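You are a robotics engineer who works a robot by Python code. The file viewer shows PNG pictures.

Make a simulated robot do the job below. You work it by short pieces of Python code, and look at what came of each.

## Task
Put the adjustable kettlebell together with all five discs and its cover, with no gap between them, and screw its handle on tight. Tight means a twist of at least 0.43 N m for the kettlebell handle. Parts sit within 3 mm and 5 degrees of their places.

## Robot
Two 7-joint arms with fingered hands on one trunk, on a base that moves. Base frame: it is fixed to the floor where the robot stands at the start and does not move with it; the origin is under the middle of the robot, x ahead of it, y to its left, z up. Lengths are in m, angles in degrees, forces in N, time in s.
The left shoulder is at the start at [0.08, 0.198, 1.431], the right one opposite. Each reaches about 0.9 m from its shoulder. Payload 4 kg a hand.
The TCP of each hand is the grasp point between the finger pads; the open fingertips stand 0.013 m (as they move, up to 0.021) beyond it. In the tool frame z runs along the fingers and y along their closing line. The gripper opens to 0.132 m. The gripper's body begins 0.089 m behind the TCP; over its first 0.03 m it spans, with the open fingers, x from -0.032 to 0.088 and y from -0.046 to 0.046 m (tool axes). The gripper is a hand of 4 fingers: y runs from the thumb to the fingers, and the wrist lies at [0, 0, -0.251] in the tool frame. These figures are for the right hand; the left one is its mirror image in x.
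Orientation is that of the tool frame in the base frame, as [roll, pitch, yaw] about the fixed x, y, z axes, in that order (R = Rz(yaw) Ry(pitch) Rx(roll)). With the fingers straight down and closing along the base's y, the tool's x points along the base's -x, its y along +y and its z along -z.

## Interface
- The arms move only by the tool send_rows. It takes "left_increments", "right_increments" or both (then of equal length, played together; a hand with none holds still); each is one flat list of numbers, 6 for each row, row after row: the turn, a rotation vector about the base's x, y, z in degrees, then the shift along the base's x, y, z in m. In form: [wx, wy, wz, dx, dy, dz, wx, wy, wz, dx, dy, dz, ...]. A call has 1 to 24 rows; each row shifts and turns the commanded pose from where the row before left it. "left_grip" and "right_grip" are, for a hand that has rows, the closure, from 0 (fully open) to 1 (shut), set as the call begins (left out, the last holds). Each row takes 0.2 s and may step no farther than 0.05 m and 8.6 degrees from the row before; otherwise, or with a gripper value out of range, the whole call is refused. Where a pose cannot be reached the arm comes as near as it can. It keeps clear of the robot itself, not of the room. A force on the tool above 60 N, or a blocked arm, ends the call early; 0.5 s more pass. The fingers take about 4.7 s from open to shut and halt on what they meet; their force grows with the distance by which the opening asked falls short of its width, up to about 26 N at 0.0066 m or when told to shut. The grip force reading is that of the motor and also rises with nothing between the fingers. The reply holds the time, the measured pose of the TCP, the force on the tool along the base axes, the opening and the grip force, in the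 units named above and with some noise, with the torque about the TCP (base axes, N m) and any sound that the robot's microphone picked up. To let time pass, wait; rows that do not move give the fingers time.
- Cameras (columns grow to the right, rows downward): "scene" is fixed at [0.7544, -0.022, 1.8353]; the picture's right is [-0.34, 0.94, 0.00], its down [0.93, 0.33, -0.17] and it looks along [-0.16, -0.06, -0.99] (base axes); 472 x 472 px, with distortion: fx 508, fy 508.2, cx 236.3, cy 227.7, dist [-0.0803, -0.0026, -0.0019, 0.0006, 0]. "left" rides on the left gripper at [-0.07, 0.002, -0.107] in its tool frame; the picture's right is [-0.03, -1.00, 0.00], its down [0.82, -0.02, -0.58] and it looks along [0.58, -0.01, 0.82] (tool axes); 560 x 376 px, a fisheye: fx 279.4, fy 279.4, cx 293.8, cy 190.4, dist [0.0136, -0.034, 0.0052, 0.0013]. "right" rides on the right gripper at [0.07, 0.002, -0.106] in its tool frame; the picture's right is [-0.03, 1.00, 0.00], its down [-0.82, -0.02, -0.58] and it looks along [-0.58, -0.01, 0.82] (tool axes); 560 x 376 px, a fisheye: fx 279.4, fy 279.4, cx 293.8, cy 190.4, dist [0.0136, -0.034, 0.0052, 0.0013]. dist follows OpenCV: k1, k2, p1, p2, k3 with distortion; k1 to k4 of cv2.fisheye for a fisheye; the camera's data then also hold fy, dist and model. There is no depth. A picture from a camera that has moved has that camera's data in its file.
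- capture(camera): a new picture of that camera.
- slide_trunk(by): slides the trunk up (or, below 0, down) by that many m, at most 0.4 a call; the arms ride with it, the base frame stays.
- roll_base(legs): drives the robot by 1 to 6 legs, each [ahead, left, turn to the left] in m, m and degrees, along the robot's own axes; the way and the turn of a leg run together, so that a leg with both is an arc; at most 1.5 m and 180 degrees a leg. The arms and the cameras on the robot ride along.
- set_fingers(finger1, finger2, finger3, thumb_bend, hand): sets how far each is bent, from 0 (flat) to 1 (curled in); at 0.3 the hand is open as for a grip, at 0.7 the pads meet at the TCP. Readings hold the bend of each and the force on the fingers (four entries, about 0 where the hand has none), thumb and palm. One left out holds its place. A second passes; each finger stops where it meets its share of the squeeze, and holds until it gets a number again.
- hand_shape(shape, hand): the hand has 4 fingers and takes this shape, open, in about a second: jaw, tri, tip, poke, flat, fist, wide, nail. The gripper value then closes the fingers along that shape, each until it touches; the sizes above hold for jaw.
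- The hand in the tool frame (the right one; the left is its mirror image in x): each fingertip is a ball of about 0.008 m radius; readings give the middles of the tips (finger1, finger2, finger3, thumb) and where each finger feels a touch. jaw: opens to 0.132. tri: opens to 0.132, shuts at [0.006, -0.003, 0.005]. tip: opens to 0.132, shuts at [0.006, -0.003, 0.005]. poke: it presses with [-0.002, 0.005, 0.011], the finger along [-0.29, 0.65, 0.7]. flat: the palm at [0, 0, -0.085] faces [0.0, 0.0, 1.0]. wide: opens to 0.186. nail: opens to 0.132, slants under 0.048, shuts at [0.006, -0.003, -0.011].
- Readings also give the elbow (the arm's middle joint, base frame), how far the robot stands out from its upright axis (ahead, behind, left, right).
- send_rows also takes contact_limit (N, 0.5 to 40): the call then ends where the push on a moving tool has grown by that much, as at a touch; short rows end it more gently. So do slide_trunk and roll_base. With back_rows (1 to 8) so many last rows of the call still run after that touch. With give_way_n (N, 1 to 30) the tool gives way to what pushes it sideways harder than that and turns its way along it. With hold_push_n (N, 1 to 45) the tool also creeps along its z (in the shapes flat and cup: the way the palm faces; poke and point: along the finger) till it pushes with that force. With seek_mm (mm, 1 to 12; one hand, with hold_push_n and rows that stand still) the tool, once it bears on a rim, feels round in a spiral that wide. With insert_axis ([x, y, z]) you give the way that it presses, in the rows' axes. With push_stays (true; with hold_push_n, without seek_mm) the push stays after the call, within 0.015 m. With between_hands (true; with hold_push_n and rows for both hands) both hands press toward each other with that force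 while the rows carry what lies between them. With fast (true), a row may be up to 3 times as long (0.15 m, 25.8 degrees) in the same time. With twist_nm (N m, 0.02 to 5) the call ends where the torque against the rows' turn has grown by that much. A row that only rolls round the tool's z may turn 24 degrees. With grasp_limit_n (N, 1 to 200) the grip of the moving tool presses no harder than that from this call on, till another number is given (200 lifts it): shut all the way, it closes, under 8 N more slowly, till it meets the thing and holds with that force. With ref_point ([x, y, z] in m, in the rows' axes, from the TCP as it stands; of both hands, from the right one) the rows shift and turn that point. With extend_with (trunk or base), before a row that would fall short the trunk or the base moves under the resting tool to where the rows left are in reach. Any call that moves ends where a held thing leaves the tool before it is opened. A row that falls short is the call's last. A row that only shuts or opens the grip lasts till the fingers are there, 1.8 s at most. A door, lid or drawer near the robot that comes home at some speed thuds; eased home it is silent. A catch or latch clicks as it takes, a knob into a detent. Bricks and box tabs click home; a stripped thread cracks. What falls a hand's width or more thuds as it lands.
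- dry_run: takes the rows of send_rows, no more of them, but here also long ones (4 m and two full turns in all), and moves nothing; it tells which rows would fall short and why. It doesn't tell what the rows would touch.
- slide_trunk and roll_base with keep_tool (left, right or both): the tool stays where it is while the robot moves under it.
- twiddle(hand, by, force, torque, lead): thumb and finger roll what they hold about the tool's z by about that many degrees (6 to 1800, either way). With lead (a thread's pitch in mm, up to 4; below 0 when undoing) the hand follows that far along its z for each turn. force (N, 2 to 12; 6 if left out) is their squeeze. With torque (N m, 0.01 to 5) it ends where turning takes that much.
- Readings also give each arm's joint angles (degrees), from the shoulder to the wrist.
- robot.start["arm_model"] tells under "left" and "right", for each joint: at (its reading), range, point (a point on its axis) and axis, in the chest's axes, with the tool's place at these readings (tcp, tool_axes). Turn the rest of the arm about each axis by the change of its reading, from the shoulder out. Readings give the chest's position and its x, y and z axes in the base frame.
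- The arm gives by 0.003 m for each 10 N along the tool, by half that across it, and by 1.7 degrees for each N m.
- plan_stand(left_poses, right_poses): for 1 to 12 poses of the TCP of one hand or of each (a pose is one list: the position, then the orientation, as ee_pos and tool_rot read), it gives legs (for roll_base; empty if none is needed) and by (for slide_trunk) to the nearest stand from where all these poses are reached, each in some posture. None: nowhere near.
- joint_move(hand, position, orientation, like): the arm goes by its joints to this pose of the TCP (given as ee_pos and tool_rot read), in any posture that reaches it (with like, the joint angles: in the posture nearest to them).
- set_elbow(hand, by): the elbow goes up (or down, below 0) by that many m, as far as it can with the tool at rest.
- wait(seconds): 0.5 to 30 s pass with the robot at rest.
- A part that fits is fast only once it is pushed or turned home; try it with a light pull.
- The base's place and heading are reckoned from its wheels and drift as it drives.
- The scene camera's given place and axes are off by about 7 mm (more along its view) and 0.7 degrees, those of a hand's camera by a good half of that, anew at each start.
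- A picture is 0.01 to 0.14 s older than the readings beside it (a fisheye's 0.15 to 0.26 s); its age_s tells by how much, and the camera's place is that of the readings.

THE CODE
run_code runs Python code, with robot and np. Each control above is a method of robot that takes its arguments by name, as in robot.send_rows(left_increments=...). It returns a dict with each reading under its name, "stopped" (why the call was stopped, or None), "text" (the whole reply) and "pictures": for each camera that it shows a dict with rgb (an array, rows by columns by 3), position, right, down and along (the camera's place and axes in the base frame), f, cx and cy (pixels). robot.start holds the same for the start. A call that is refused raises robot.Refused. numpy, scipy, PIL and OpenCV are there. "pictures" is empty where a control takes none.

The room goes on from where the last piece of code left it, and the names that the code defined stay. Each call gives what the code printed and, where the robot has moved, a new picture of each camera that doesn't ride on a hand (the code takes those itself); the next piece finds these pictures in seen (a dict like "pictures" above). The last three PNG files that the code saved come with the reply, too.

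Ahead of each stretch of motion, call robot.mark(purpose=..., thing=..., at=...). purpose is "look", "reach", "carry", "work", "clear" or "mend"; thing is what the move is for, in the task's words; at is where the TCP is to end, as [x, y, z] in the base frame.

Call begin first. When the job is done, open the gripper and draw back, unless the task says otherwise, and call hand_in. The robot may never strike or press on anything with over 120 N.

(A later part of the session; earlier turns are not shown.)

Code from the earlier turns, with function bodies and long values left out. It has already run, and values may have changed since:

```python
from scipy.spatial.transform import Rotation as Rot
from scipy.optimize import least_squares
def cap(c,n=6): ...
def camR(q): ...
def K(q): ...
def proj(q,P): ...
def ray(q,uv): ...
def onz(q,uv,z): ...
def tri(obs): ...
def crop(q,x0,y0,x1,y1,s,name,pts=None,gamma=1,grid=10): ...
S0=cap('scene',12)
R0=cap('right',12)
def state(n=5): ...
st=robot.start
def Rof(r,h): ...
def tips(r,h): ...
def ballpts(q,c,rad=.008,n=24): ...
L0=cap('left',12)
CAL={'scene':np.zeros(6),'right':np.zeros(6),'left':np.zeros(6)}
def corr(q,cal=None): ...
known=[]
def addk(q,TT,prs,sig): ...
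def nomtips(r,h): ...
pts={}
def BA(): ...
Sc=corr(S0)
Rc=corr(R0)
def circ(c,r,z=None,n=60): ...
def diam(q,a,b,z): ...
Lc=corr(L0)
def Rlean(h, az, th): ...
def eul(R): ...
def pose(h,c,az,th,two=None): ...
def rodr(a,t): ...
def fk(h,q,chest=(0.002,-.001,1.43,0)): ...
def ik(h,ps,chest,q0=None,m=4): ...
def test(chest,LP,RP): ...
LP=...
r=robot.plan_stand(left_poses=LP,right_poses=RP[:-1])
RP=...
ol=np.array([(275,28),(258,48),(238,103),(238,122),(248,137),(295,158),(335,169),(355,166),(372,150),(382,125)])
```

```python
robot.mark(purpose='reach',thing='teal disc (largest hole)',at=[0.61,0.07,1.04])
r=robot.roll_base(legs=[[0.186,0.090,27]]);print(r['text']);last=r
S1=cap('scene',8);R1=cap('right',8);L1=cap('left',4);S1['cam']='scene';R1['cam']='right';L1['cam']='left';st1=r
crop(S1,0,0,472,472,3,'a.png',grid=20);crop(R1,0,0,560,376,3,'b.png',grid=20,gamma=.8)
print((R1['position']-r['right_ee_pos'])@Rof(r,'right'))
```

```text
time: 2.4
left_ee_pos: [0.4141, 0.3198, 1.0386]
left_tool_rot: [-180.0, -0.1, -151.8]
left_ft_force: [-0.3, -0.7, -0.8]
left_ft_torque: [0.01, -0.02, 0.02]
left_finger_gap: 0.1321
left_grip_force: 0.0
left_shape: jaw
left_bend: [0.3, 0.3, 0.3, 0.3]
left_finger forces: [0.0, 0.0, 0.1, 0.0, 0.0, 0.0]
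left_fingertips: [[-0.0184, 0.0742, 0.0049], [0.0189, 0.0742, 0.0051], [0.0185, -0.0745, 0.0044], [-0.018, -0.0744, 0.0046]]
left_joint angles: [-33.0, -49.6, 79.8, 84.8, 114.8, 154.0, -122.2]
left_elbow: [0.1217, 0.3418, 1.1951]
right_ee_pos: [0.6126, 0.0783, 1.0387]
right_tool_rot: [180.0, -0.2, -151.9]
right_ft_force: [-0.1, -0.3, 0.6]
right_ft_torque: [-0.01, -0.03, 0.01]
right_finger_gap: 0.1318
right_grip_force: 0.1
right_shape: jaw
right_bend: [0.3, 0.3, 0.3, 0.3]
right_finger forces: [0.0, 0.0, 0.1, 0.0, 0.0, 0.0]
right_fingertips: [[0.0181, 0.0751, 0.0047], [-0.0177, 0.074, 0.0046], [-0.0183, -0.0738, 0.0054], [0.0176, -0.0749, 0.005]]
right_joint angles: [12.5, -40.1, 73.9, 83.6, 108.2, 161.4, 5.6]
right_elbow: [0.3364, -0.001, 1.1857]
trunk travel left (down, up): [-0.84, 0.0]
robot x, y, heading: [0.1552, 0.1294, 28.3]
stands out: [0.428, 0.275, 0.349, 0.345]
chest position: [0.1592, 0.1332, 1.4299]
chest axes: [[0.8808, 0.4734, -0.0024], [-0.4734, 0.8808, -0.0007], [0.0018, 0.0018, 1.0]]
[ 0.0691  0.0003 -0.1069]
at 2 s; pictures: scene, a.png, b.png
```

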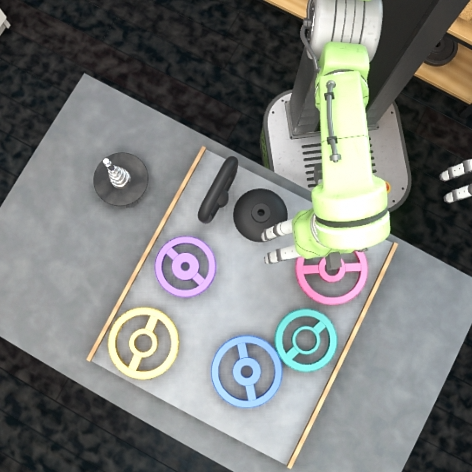

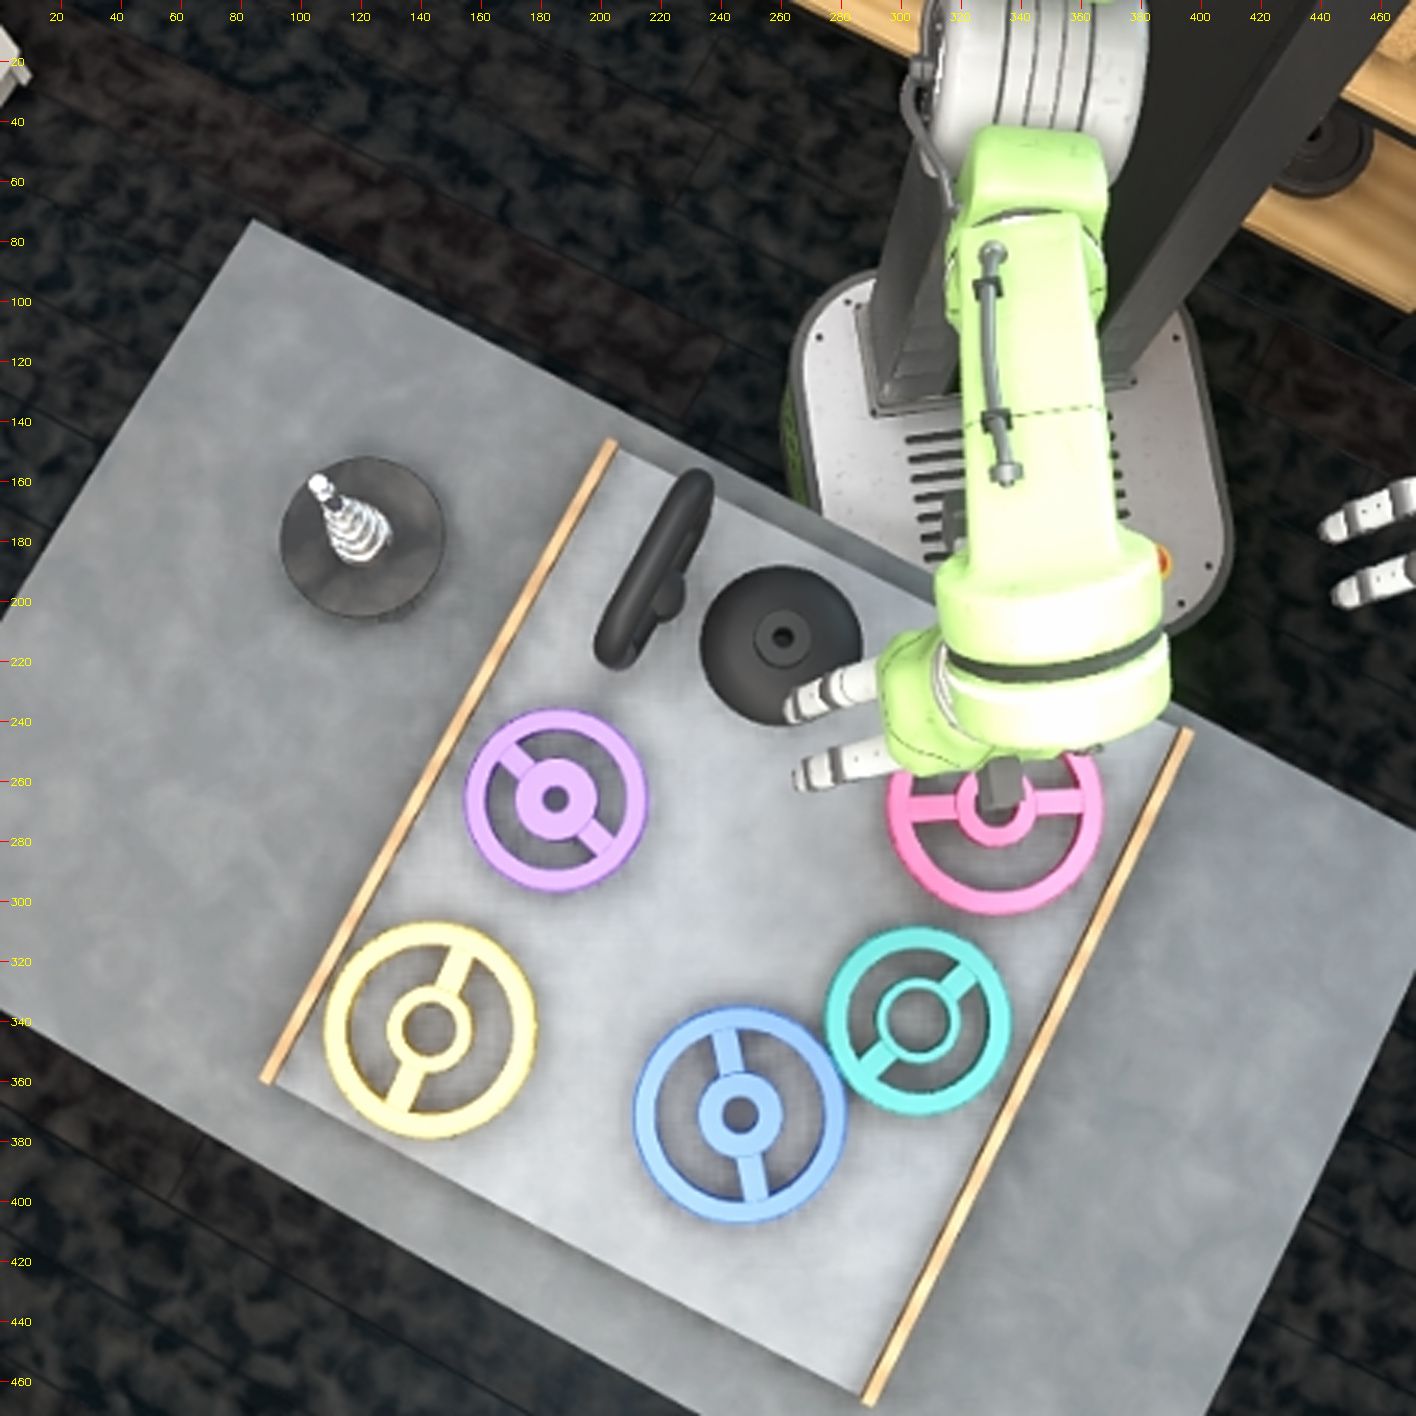

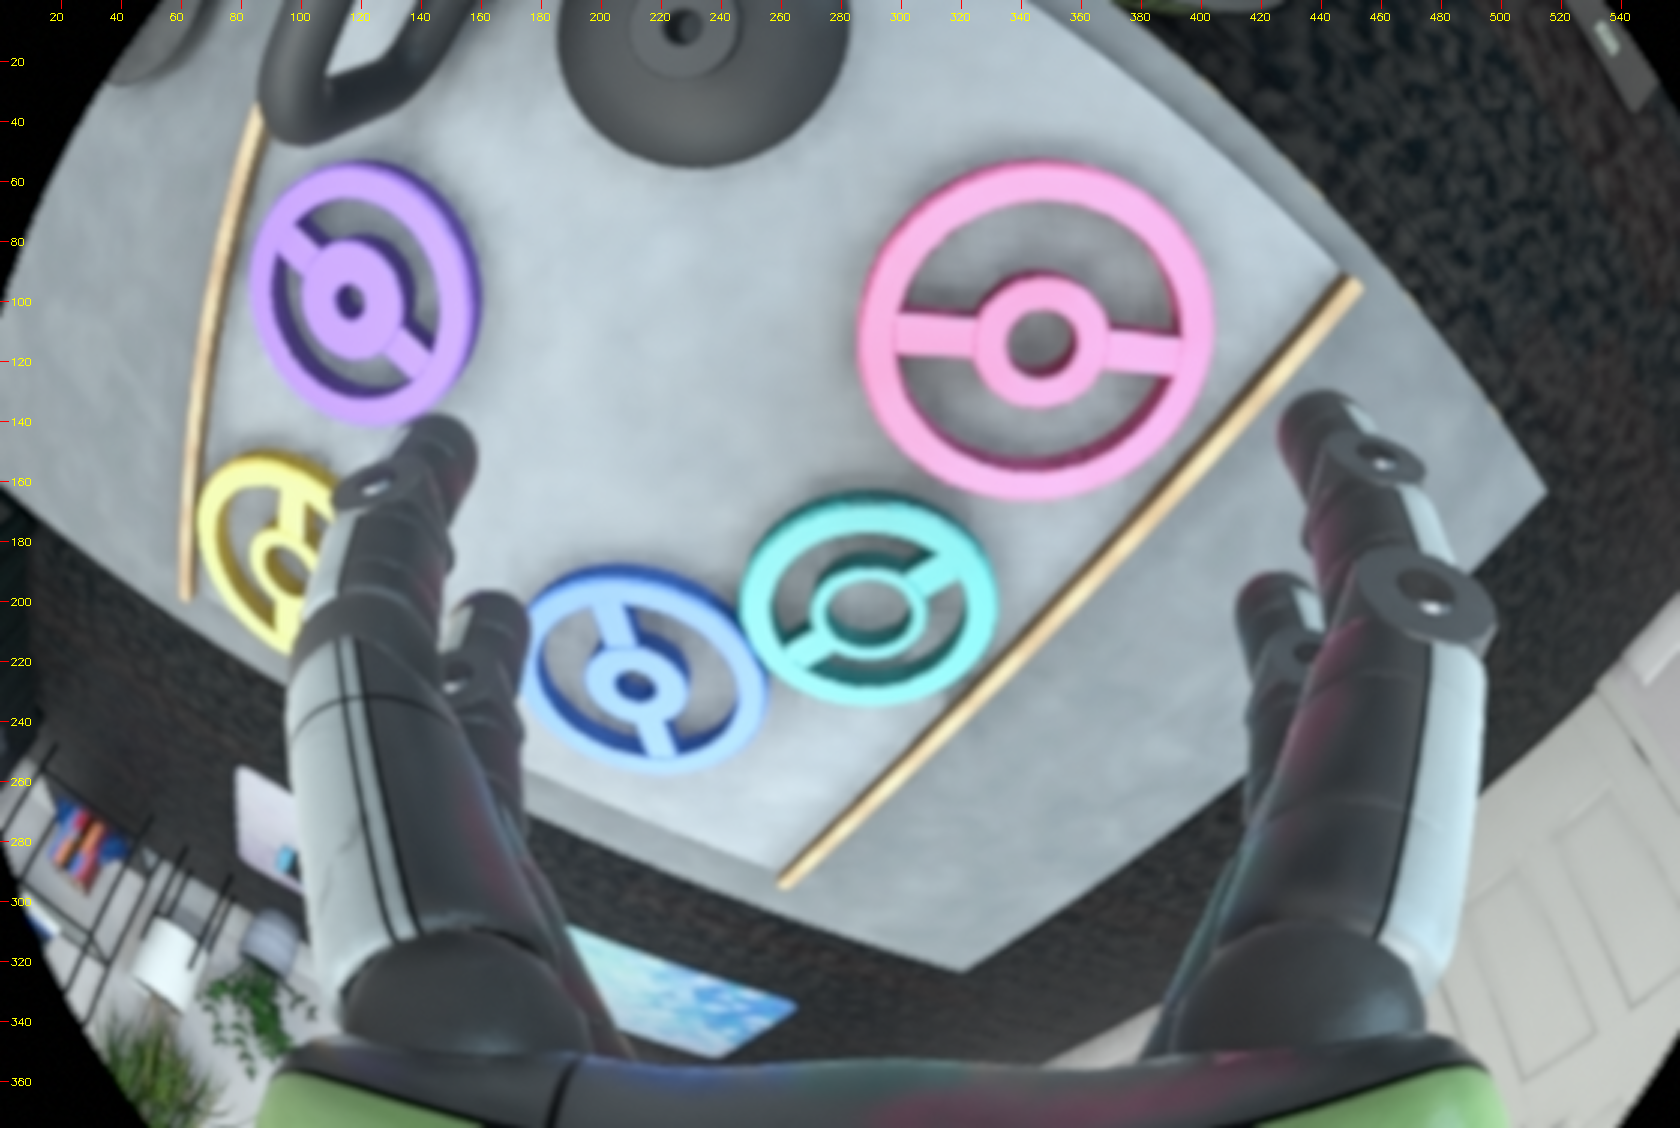

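```python
from scipy.ndimage import map_coordinates
def samp(q,uv): return np.stack([map_coordinates(q['rgbf'][...,k],[uv[:,1],uv[:,0]],order=1,mode='nearest') for k in range(3)],1)
HOLE={'teal':.0208,'yellow':.0178,'pink':.0148,'blue':.0118,'purple':.0088}
RIN={'teal':.046,'yellow':.054,'pink':.057,'blue':.054,'purple':.046}
def fitdisc(q0,name,c,Rd=np.eye(3),show=None,rim=True,its=4,ret=False):
    q=corr(q0);c=np.array(c,float)
    circs=[[HOLE[name],-1],[.027,1]]+([[RIN[name],-1]] if rim else [])
    t=np.linspace(0,2*np.pi,72,endpoint=False);U=np.c_[np.cos(t),np.sin(t),0*t]@Rd.T
    for it in range(its):
        col=np.median(np.r_[samp(q,proj(q,c+U*(HOLE[name]+.027)/2))],0);E=[];I=[]
        w=[.005,.004,.003,.003,.003,.003][it]
        for j,(rad,sg) in enumerate(circs):
            s=np.linspace(-w,w,41)
            for u in U:
                uv=proj(q,c+np.outer(rad+sg*s,u));v=samp(q,uv);d=np.linalg.norm(v-col,axis=1)
                if d[:28].min()>45: continue
                g=np.convolve(np.gradient(d),np.hanning(9),'same');k=np.argmax(g)
                if k<3 or k>37 or d[k:].max()-d[:k].min()<35: continue
                ww=np.clip(g-.6*g[k],0,None);E.append((uv*ww[:,None]).sum(0)/ww.sum());I.append(j)
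        E=np.array(E);I=np.array(I);d=ray(q,E);n=Rd[:,2]
        X=(q['position']+d*(((c-q['position'])@n)/(d@n))[:,None]-c)@Rd
        r0=np.array([a[0] for a in circs])
        f=lambda x:np.r_[np.linalg.norm(X[:,:2]-x[:2],axis=1)-x[2:][I],(x[2:]-r0)]
        s=least_squares(f,np.r_[0,0,r0],loss='soft_l1',f_scale=.0003,x_scale=.001);c=c+Rd[:,:2]@s.x[:2]
    print(name,q0['cam'],c,'radii',s.x[2:],'n',np.bincount(I),'rms',round(float(np.median(abs(s.fun)))*1000,2))
    if ret: return c,E,I
    return proj(q,c)[0]
R1c=corr(R1)
for n,uv in [('teal',(305.3,339.5)),('blue',(246.3,371)),('purple',(184.7,266)),('yellow',(142.7,342.5)),('pink',(331.7,267.7))]:
    u=fitdisc(S0,n,onz(Sc,uv,.841)[0]);pts[n]=[(S0,u,.2)]+pts.get(n,[None])[1:]
for n,uv in [('teal',(289.3,203.7)),('blue',(211.7,227.7)),('purple',(116.3,100)),('pink',(346.8,113.5))]:
    u=fitdisc(R1,n,onz(R1c,uv,.841)[0]);pts[n].append((R1,u,.3));print(u,uv)
T1=np.r_[nomtips(st1,'left'),nomtips(st1,'right')]
crop(S1,250,150,472,280,7,'a.png',pts=np.vstack([ballpts(corr(S1),c) for c in T1]),gamma=.8)
print('box',tri([(Sc,(152,40)),(corr(S1),(333,268))]),tri([(Sc,(154,23)),(corr(S1),(334,268))]))
crop(R1,180,0,300,70,10,'b.png',gamma=.6)
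```

```text
teal scene [0.763  0.1341 0.841 ] radii [0.0208 0.0266 0.0463] n [72 60 65] rms 0.22
blue scene [0.857  0.0461 0.841 ] radii [0.0117 0.0263 0.0544] n [72 67 66] rms 0.21
purple scene [ 0.7074 -0.1339  0.841 ] radii [0.0086 0.0265 0.0464] n [72 62 66] rms 0.18
yellow scene [ 0.8731 -0.1589  0.841 ] radii [0.0174 0.0271 0.0539] n [72 60 67] rms 0.25
pink scene [0.6148 0.1385 0.841 ] radii [0.0147 0.0266 0.0572] n [72 65 67] rms 0.21
teal right [0.762  0.1483 0.841 ] radii [0.0202 0.027  0.0458] n [72 62 64] rms 0.21
[289.0888 204.5802] (289.3, 203.7)
blue right [0.8586 0.0617 0.841 ] radii [0.0109 0.0271 0.0537] n [72 61 61] rms 0.2
[211.3823 228.4355] (211.7, 227.7)
purple right [ 0.7135 -0.1237  0.841 ] radii [0.0081 0.0276 0.0464] n [72 60 64] rms 0.15
[116.2349 100.1345] (116.3, 100)
pink right [0.6128 0.1499 0.841 ] radii [0.0144 0.0271 0.0572] n [72 60 66] rms 0.17
[346.8433 114.2222] (346.8, 113.5)
box (array([ 0.7564, -0.0187,  1.8319]), [array([138.6 ,  35.76]), array([-81.36, -83.94])]) (array([ 0.7564, -0.0187,  1.8319]), [array([6673726.34, 2348011.65]), array([-3018.47, 18365.53])])
at 2 s; pictures: a.png, b.png
```

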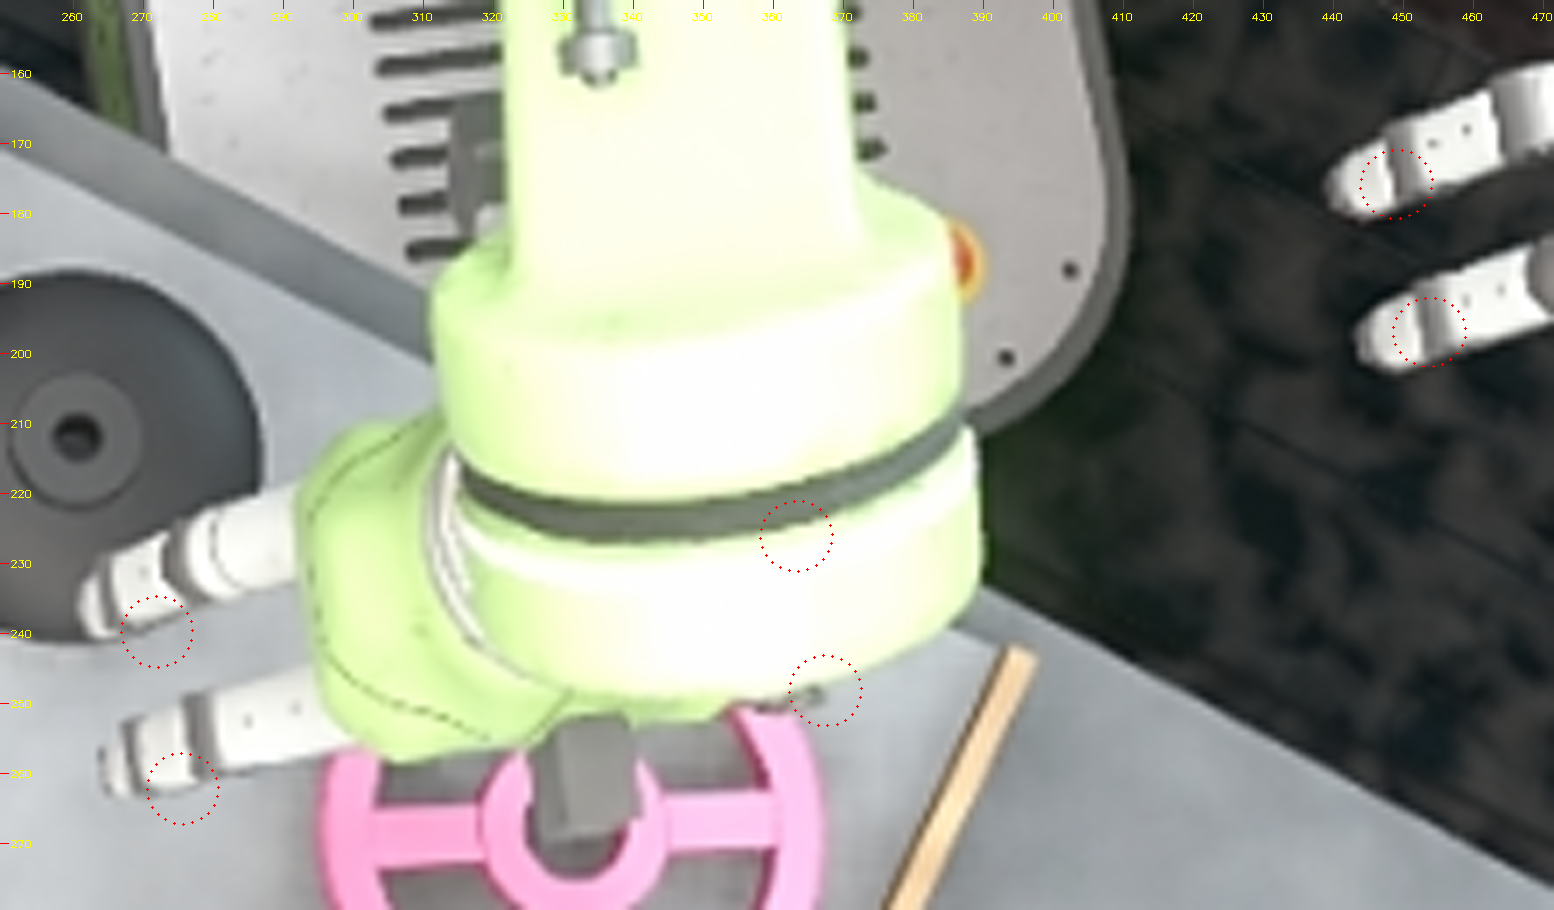

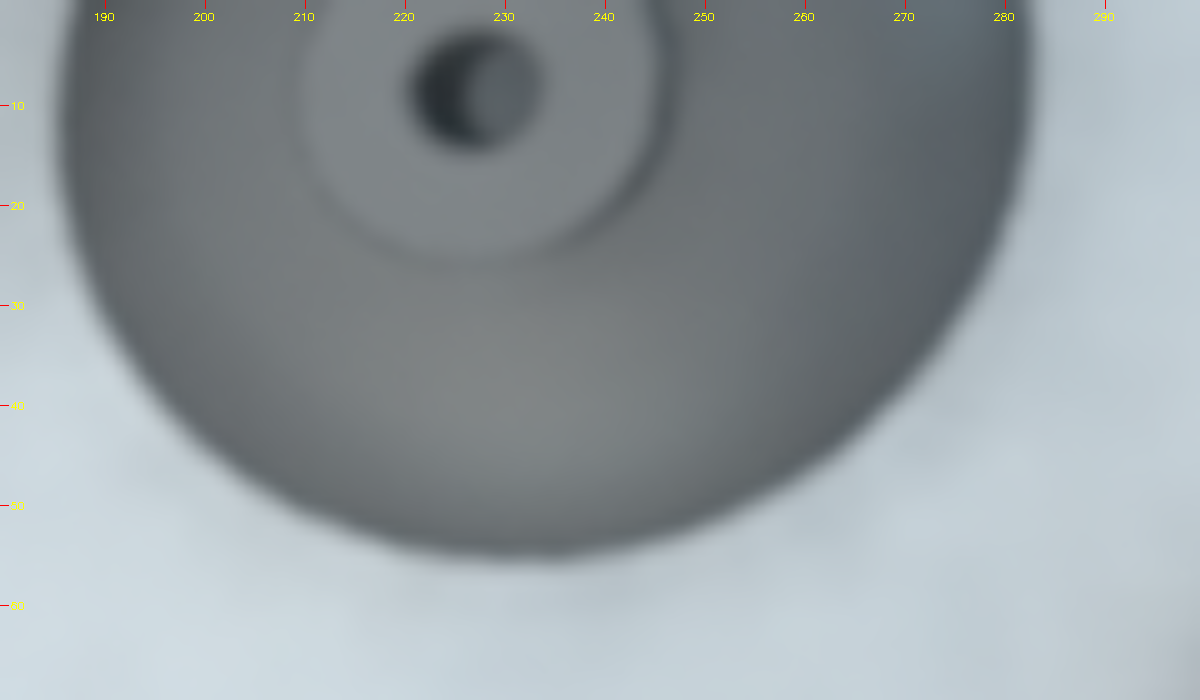

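```python
R0['old']=True;L0['old']=True
CAL['D']=np.r_[0,.012,0,0,0,.02]
DC=np.array([.7,0,.85])
def Dap(X,d): return Rot.from_rotvec(d[3:]).apply(X-DC)+DC+d[:3]
def corr(q,cal=None):
    cal=cal or CAL;c=cal[q['cam']]; R=camR(q); o=dict(q)
    p=q['position']+R@c[:3]; R2=R@Rot.from_rotvec(c[3:]).as_matrix()
    if q['cam']=='scene' or q.get('old'):
        p=Dap(p,cal['D']);R2=Rot.from_rotvec(cal['D'][3:]).as_matrix()@R2
    o['position']=p;o['right'],o['down'],o['along']=R2.T; return o
nold=len(known)
pp=proj(Sc,T1)
for a,b in [((449.2,175.7),(443.8,176)),((453.8,196.7),(448.2,197.5)),((272,239.7),(265.7,235.8)),((275.7,262),(268.7,258.8))]:
    known.append((S1,T1[np.argmin(np.linalg.norm(pp-a,axis=1))],np.array(b),.7))
pts['cover']=[(S0,np.array([260.4,211.8]),.3),(R1,np.array([227,8.3]),.6)]
pts['handle']=[(S0,np.array([218.6,197]),.6),(R0,np.array([395.3,213.8]),.7)]
pts['railL near'].append((R1,np.array([451,93.3]),1));pts['railL far']=[(S0,np.array([289,467.3]),.7),(R1,np.array([260,294.5]),1)]
pts['rail far'].append((R1,np.array([61.5,199.5]),1))
def BA(verbose=True):
    names=list(pts); cams=['scene','right','left','D']
    x0=np.r_[np.concatenate([CAL[c] for c in cams]),np.concatenate([tri([(corr(q),uv) for q,uv,s in pts[n]])[0] for n in names])]
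    pri={'scene':np.r_[.005,.005,.008,[np.radians(.5)]*3],'right':np.r_[.003,.003,.005,[np.radians(.3)]*3],'D':np.r_[.03,.03,.001,np.radians([.15,.15,3])]};pri['left']=pri['right']
    def f(x):
        cal={c:x[6*i:6*i+6] for i,c in enumerate(cams)};P=dict(zip(names,x[24:].reshape(-1,3)));cc={}
        def C(q):
            if id(q) not in cc: cc[id(q)]=corr(q,cal)
            return cc[id(q)]
        e=[cal[c]/pri[c] for c in cams]
        for i,(q,X,uv,s) in enumerate(known): e.append((proj(C(q),Dap(X,cal['D']) if i<nold else X)[0]-uv)/s)
        for n in names:
            for q,uv,s in pts[n]: e.append((proj(C(q),P[n])[0]-uv)/s)
        e.append((P['post top'][:2]-P['base'][:2])/.0005)
        ds=[n for n in ['purple','yellow','pink','blue','teal'] if n in P]
        e.append(np.array([P[n][2]-P['purple'][2] for n in ds[1:]])/.0005)
        e.append(np.array([P[n][2]-P['rail near'][2] for n in ['rail far','railL near','railL far']])/.0007)
        return np.concatenate(e)
    s=least_squares(f,x0,x_scale=.003,max_nfev=8)
    for i,c in enumerate(cams): CAL[c]=s.x[6*i:6*i+6]; print(c,CAL[c][:3],np.degrees(CAL[c][3:]))
    sd=np.sqrt(np.diag(np.linalg.inv(s.jac.T@s.jac)))[24:].reshape(-1,3)
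    P=dict(zip(names,s.x[24:].reshape(-1,3)))
    for n,d in zip(names,sd): print(n,P[n],d,[np.round(proj(corr(q),P[n])[0]-uv,1).tolist() for q,uv,_ in pts[n]])
    print('cost',s.cost,[np.round(proj(corr(q),Dap(X,CAL['D']) if i<nold else X)[0]-uv,1).tolist() for i,(q,X,uv,_) in enumerate(known)])
    return P
P=BA()
# path helpers
from scipy.spatial.transform import Slerp
from scipy.interpolate import PchipInterpolator
CUR=[np.array(last['right_ee_pos']),Rof(last,'right')]
def path(wps,step=.035,rstep=6.5,ease=True,start=None,n=None):
    W=[start or CUR]+list(wps);Ps=np.array([w[0] for w in W]);Rs=Rot.from_matrix(np.array([w[1] for w in W]))
    d=np.maximum(np.linalg.norm(np.diff(Ps,axis=0),axis=1)/step,np.degrees((Rs[1:]*Rs[:-1].inv()).magnitude())/rstep)+1e-6
    s=np.r_[0,np.cumsum(d)];n=n or max(1,int(np.ceil(s[-1]*(1.15 if ease else 1))))
    u=np.linspace(0,1,n+1)
    if ease: u=.55*u+.45*(3*u**2-2*u**3)
    t=np.clip(u*s[-1],0,s[-1]);pp=PchipInterpolator(s,Ps)(t);rr=Slerp(s,Rs)(t)
    return np.c_[np.degrees((rr[1:]*rr[:-1].inv()).as_rotvec()),np.diff(pp,axis=0)]
def brief(r,tp=False):
    print('t',r['time'],'stopped',r['stopped'],'pos',r['right_ee_pos'],'rot',r['right_tool_rot'],'F',r['right_ft_force'],'T',r['right_ft_torque'],'gap',r['right_finger_gap'],'grip',r['right_grip_force'],'ff',r['right_finger forces'],'q',r['right_joint angles'],'chest z',r['chest position'][2])
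    if tp: print(r['right_fingertips'],r['right_bend'])
    for l in r['text'].split('\n'):
        if l.split(':')[0] not in st: print('  |',l)
def send(rows,tp=False,**kw):
    global last,CUR
    r=robot.send_rows(right_increments=[float(v) for v in np.ravel(rows)],**kw);last=r
    if r['stopped']: CUR=[np.array(r['right_ee_pos']),Rof(r,'right')]
    else:
        p,R=CUR
        for w in np.reshape(rows,(-1,6)): p=p+w[3:];R=Rot.from_rotvec(np.radians(w[:3])).as_matrix()@R
        CUR=[p,R]
    brief(r,tp);print('  meas-cmd',np.array(r['right_ee_pos'])-CUR[0],np.degrees(Rot.from_matrix(Rof(r,'right')@CUR[1].T).as_rotvec()).round(2))
    return r
def dry(rows): print(len(rows),robot.dry_run(right_increments=[float(v) for v in np.ravel(rows)])['text'])
def W(c,az,th,off): R=Rlean('right',az,th);return [np.array(c)-R@np.array(off),R]
offT=[.018,0,.006]
rows=path([W(P['teal']+[0,0,.05],124,40,offT)]);dry(rows)
dry(np.r_[rows,[[0,0,0,0,0,-.057]]])
for rr,qq,uvs in [(st,Sc,[(152,41),(155,23)]),(st1,corr(S1),[(333,269),(335.5,267.5)])]:
    for uv in uvs: print(uv,[((onz(qq,uv,rr['right_ee_pos'][2]+z)[0]-rr['right_ee_pos'])@Rof(rr,'right')).round(3).tolist() for z in [.08,.1,.12,.14,.16]])
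```

```text
scene [0.0011 0.0049 0.0026] [-0.5701  0.5972  0.2455]
right [ 0.0021 -0.0033 -0.0063] [-0.1991  0.2279  0.2186]
left [-0.0016  0.0024  0.0005] [ 0.0312 -0.0628  0.2154]
D [0.0012 0.0135 0.0002] [0.0341 0.0981 1.2998]
post top [ 0.5938 -0.3078  0.9618] [0.0014 0.0014 0.0019] [[0.7, 0.1], [-1.2, 0.2]]
base [ 0.5937 -0.3079  0.8404] [0.0014 0.0014 0.0026] [[0.2, 0.2], [-0.1, 0.2]]
purple [ 0.7119 -0.1202  0.8443] [0.0009 0.0009 0.0013] [[-0.1, 0.0], [0.1, -0.0], [0.2, -0.1]]
yellow [ 0.8774 -0.1412  0.8444] [0.0014 0.0011 0.0014] [[-0.0, 0.0], [0.1, -0.1]]
rail near [ 0.4717 -0.1756  0.8397] [0.0011 0.0011 0.0017] [[0.1, -0.1], [-0.1, 0.2]]
rail far [ 0.9472 -0.2277  0.8399] [0.0021 0.0018 0.0017] [[-0.3, 0.1], [0.4, -0.6], [0.6, -0.4]]
table corner [ 0.4046 -0.479   0.822 ] [0.0022 0.0037 0.0053] [[-0.0, -0.0], [0.0, 0.0]]
pink [0.6131 0.1497 0.8442] [0.0006 0.0006 0.0013] [[0.1, -0.1], [-0.0, 0.1], [-0.1, 0.1]]
railL near [0.5206 0.2532 0.8397] [0.0011 0.0014 0.0017] [[0.2, -0.2], [-0.4, 0.3], [-0.0, 0.1]]
teal [0.7612 0.1484 0.8443] [0.0009 0.0007 0.0014] [[0.0, -0.0], [-0.1, 0.1]]
blue [0.8568 0.0626 0.8443] [0.0012 0.0007 0.0014] [[-0.0, -0.0], [0.0, 0.1]]
cover [ 0.5612 -0.0194  0.8558] [0.0007 0.0008 0.0031] [[0.1, 0.1], [-0.2, -0.3]]
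handle [ 0.5622 -0.1068  0.8538] [0.0012 0.0011 0.002 ] [[0.1, -0.0], [-0.1, 0.0]]
railL far [0.9957 0.2003 0.8396] [0.0022 0.0015 0.0018] [[-0.3, -0.2], [0.5, 0.7]]
cost 18.144799480605545 [[-0.0, -0.1], [-0.1, -0.5], [-0.5, -0.2], [-0.0, 0.3], [-0.1, 1.2], [0.1, -0.4], [-0.0, 1.2], [-0.6, -1.1], [0.1, 0.5], [1.4, -1.3], [-0.1, 0.7], [-0.4, -1.2], [0.0, 1.1], [0.3, -0.6], [0.1, 0.4], [-0.0, 0.0], [-0.2, 0.4], [-0.2, -0.2]]
17 every row is in reach
right fingertips at the last pose, as now bent (base frame): [[0.821, 0.188, 0.896], [0.836, 0.165, 0.919], [0.714, 0.082, 0.919], [0.698, 0.105, 0.896]]
18 every row is in reach
right fingertips at the last pose, as now bent (base frame): [[0.821, 0.188, 0.839], [0.836, 0.165, 0.862], [0.714, 0.082, 0.862], [0.698, 0.105, 0.839]]
(152, 41) [[-0.042, -0.007, -0.08], [-0.051, -0.0, -0.1], [-0.061, 0.007, -0.12], [-0.071, 0.014, -0.14], [-0.08, 0.021, -0.16]]
(155, 23) [[-0.012, -0.014, -0.08], [-0.022, -0.007, -0.1], [-0.033, 0.0, -0.12], [-0.043, 0.008, -0.14], [-0.054, 0.015, -0.16]]
(333, 269) [[-0.052, 0.007, -0.08], [-0.053, 0.003, -0.1], [-0.054, -0.002, -0.12], [-0.055, -0.006, -0.14], [-0.056, -0.01, -0.16]]
(335.5, 267.5) [[-0.05, 0.011, -0.08], [-0.051, 0.006, -0.1], [-0.052, 0.002, -0.12], [-0.054, -0.002, -0.14], [-0.055, -0.007, -0.16]]
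at 2 s; pictures: scene
```

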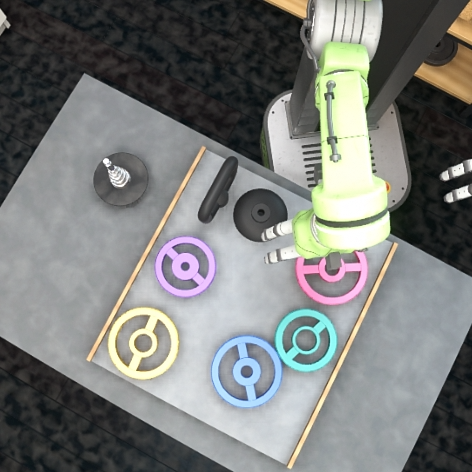

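```python
def capc(c,n=6): q=cap(c,n);q['cam']=c;return q
w=W(P['teal']+[0,0,.04],122,37,offT)
robot.mark(purpose='reach',thing='teal disc',at=W(P['teal']+[0,0,-.007],122,37,offT)[0].tolist())
r=send(path([w]),tp=True);st2=r
S2=capc('scene');R2=capc('right')
print((R2['position']-r['right_ee_pos'])@Rof(r,'right'))
m=np.vstack([circ(P['teal'],a) for a in [.0208,.027,.046]]+[circ(P['teal'],.061,P['teal'][2]-.016)]+[circ(P['base'],.055),circ(P['post top'],.006,n=12)])
crop(R2,0,0,560,376,3,'b.png',grid=20,gamma=.8,pts=proj(corr(R2),m))
crop(S2,240,240,440,420,5,'a.png',pts=np.vstack([ballpts(corr(S2),c) for c in nomtips(r,'right')]),gamma=.8)
```

```text
t 6.3 stopped None pos [0.7675, 0.1361, 0.9009] rot [-179.9, 37.2, 122.0] F [0.4, -0.1, -0.1] T [0.0, 0.0, -0.03] gap 0.1318 grip 0.0 ff [0.0, 0.0, 0.0, 0.0, 0.1, 0.0] q [-8.5, 13.9, 13.2, 63.4, 104.9, 114.4, 145.7] chest z 1.4305
[[0.0181, 0.0751, 0.0047], [-0.0177, 0.074, 0.0046], [-0.0183, -0.0738, 0.0054], [0.0176, -0.0749, 0.005]] [0.3, 0.3, 0.3, 0.3]
  | right joints allow a turn about the tool's z of: [20.0, -340.0]
  meas-cmd [ 0.0006 -0.0032  0.001 ] [-0.21 -0.04 -0.06]
[ 0.0723  0.0011 -0.1062]
at 6 s; pictures: scene, b.png, a.png
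```

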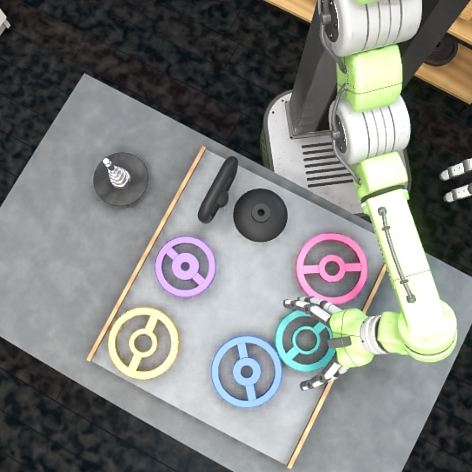

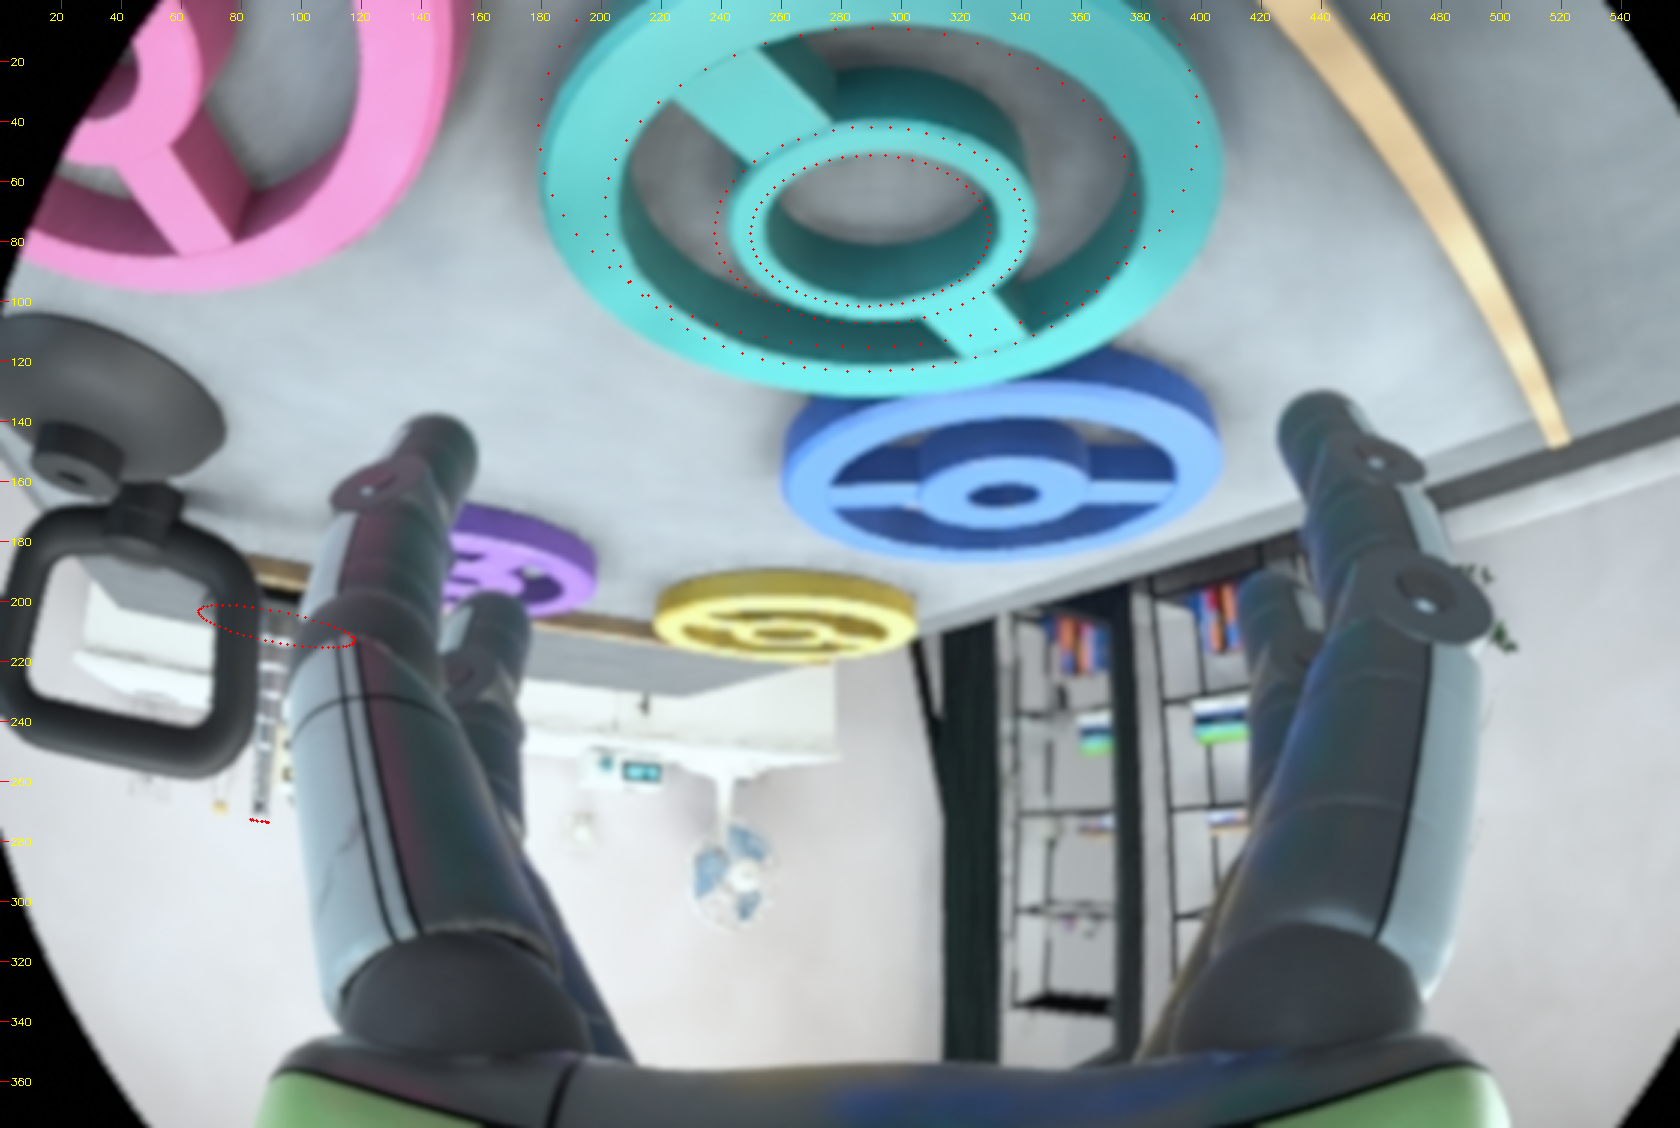

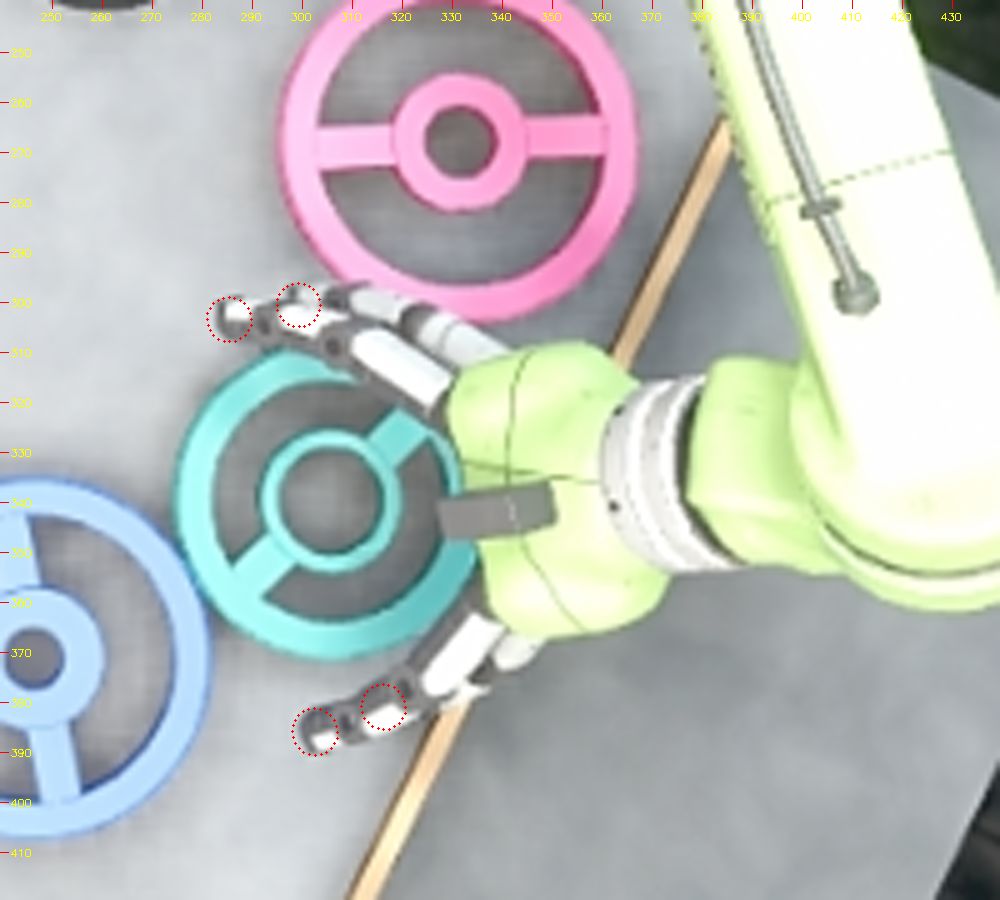

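```python
for i in range(4):
    q=robot.capture(camera='right')['pictures']['right'];print(q['position'],q['along'])
print(last['text'])
c,E,I=fitdisc(R2,'teal',P['teal']+[.002,.001,0],ret=True)
crop(R2,0,90,130,290,6,'a.png',gamma=.55)
crop(R2,200,100,420,230,7,'b.png',gamma=.8)
```

```text
[0.704  0.2401 0.9418] [ 0.4931 -0.8173 -0.298 ]
[0.704  0.2401 0.9418] [ 0.4931 -0.8173 -0.298 ]
[0.704  0.2401 0.9418] [ 0.4931 -0.8173 -0.298 ]
[0.704  0.2401 0.9418] [ 0.4931 -0.8173 -0.298 ]
time: 6.3
left_ee_pos: [0.4116, 0.3178, 1.0386]
left_tool_rot: [-180.0, 0.0, -151.8]
left_ft_force: [0.2, 0.4, 0.2]
left_ft_torque: [0.01, 0.01, -0.01]
left_finger_gap: 0.1321
left_grip_force: 0.1
left_shape: jaw
left_bend: [0.3, 0.3, 0.3, 0.3]
left_finger forces: [0.0, 0.1, 0.0, 0.1, 0.0, 0.0]
left_fingertips: [[-0.0184, 0.0742, 0.0049], [0.0189, 0.0742, 0.0051], [0.0185, -0.0745, 0.0044], [-0.018, -0.0744, 0.0046]]
left_joint angles: [-33.2, -49.9, 79.9, 85.1, 114.7, 154.1, -122.1]
left_elbow: [0.1205, 0.3439, 1.1941]
right_ee_pos: [0.7675, 0.1361, 0.9009]
right_tool_rot: [-179.9, 37.2, 122.0]
right_ft_force: [0.4, -0.1, -0.1]
right_ft_torque: [0.0, 0.0, -0.03]
right_finger_gap: 0.1318
right_grip_force: 0.0
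right_shape: jaw
right_bend: [0.3, 0.3, 0.3, 0.3]
right_finger forces: [0.0, 0.0, 0.0, 0.0, 0.1, 0.0]
right_fingertips: [[0.0181, 0.0751, 0.0047], [-0.0177, 0.074, 0.0046], [-0.0183, -0.0738, 0.0054], [0.0176, -0.0749, 0.005]]
right_joint angles: [-8.5, 13.9, 13.2, 63.4, 104.9, 114.4, 145.7]
right_elbow: [0.4386, 0.0841, 1.1345]
right joints allow a turn about the tool's z of: [20.0, -340.0]
trunk travel left (down, up): [-0.84, 0.0]
robot x, y, heading: [0.155, 0.1293, 28.2]
stands out: [0.625, 0.275, 0.348, 0.316]
chest position: [0.1584, 0.1299, 1.4305]
chest axes: [[0.8809, 0.4733, -0.0017], [-0.4733, 0.8809, 0.0001], [0.0015, 0.0007, 1.0]]
teal right [0.7623 0.1508 0.8443] radii [0.0203 0.0267 0.0453] n [72 66 49] rms 0.2
at 6 s; pictures: a.png, b.png
```

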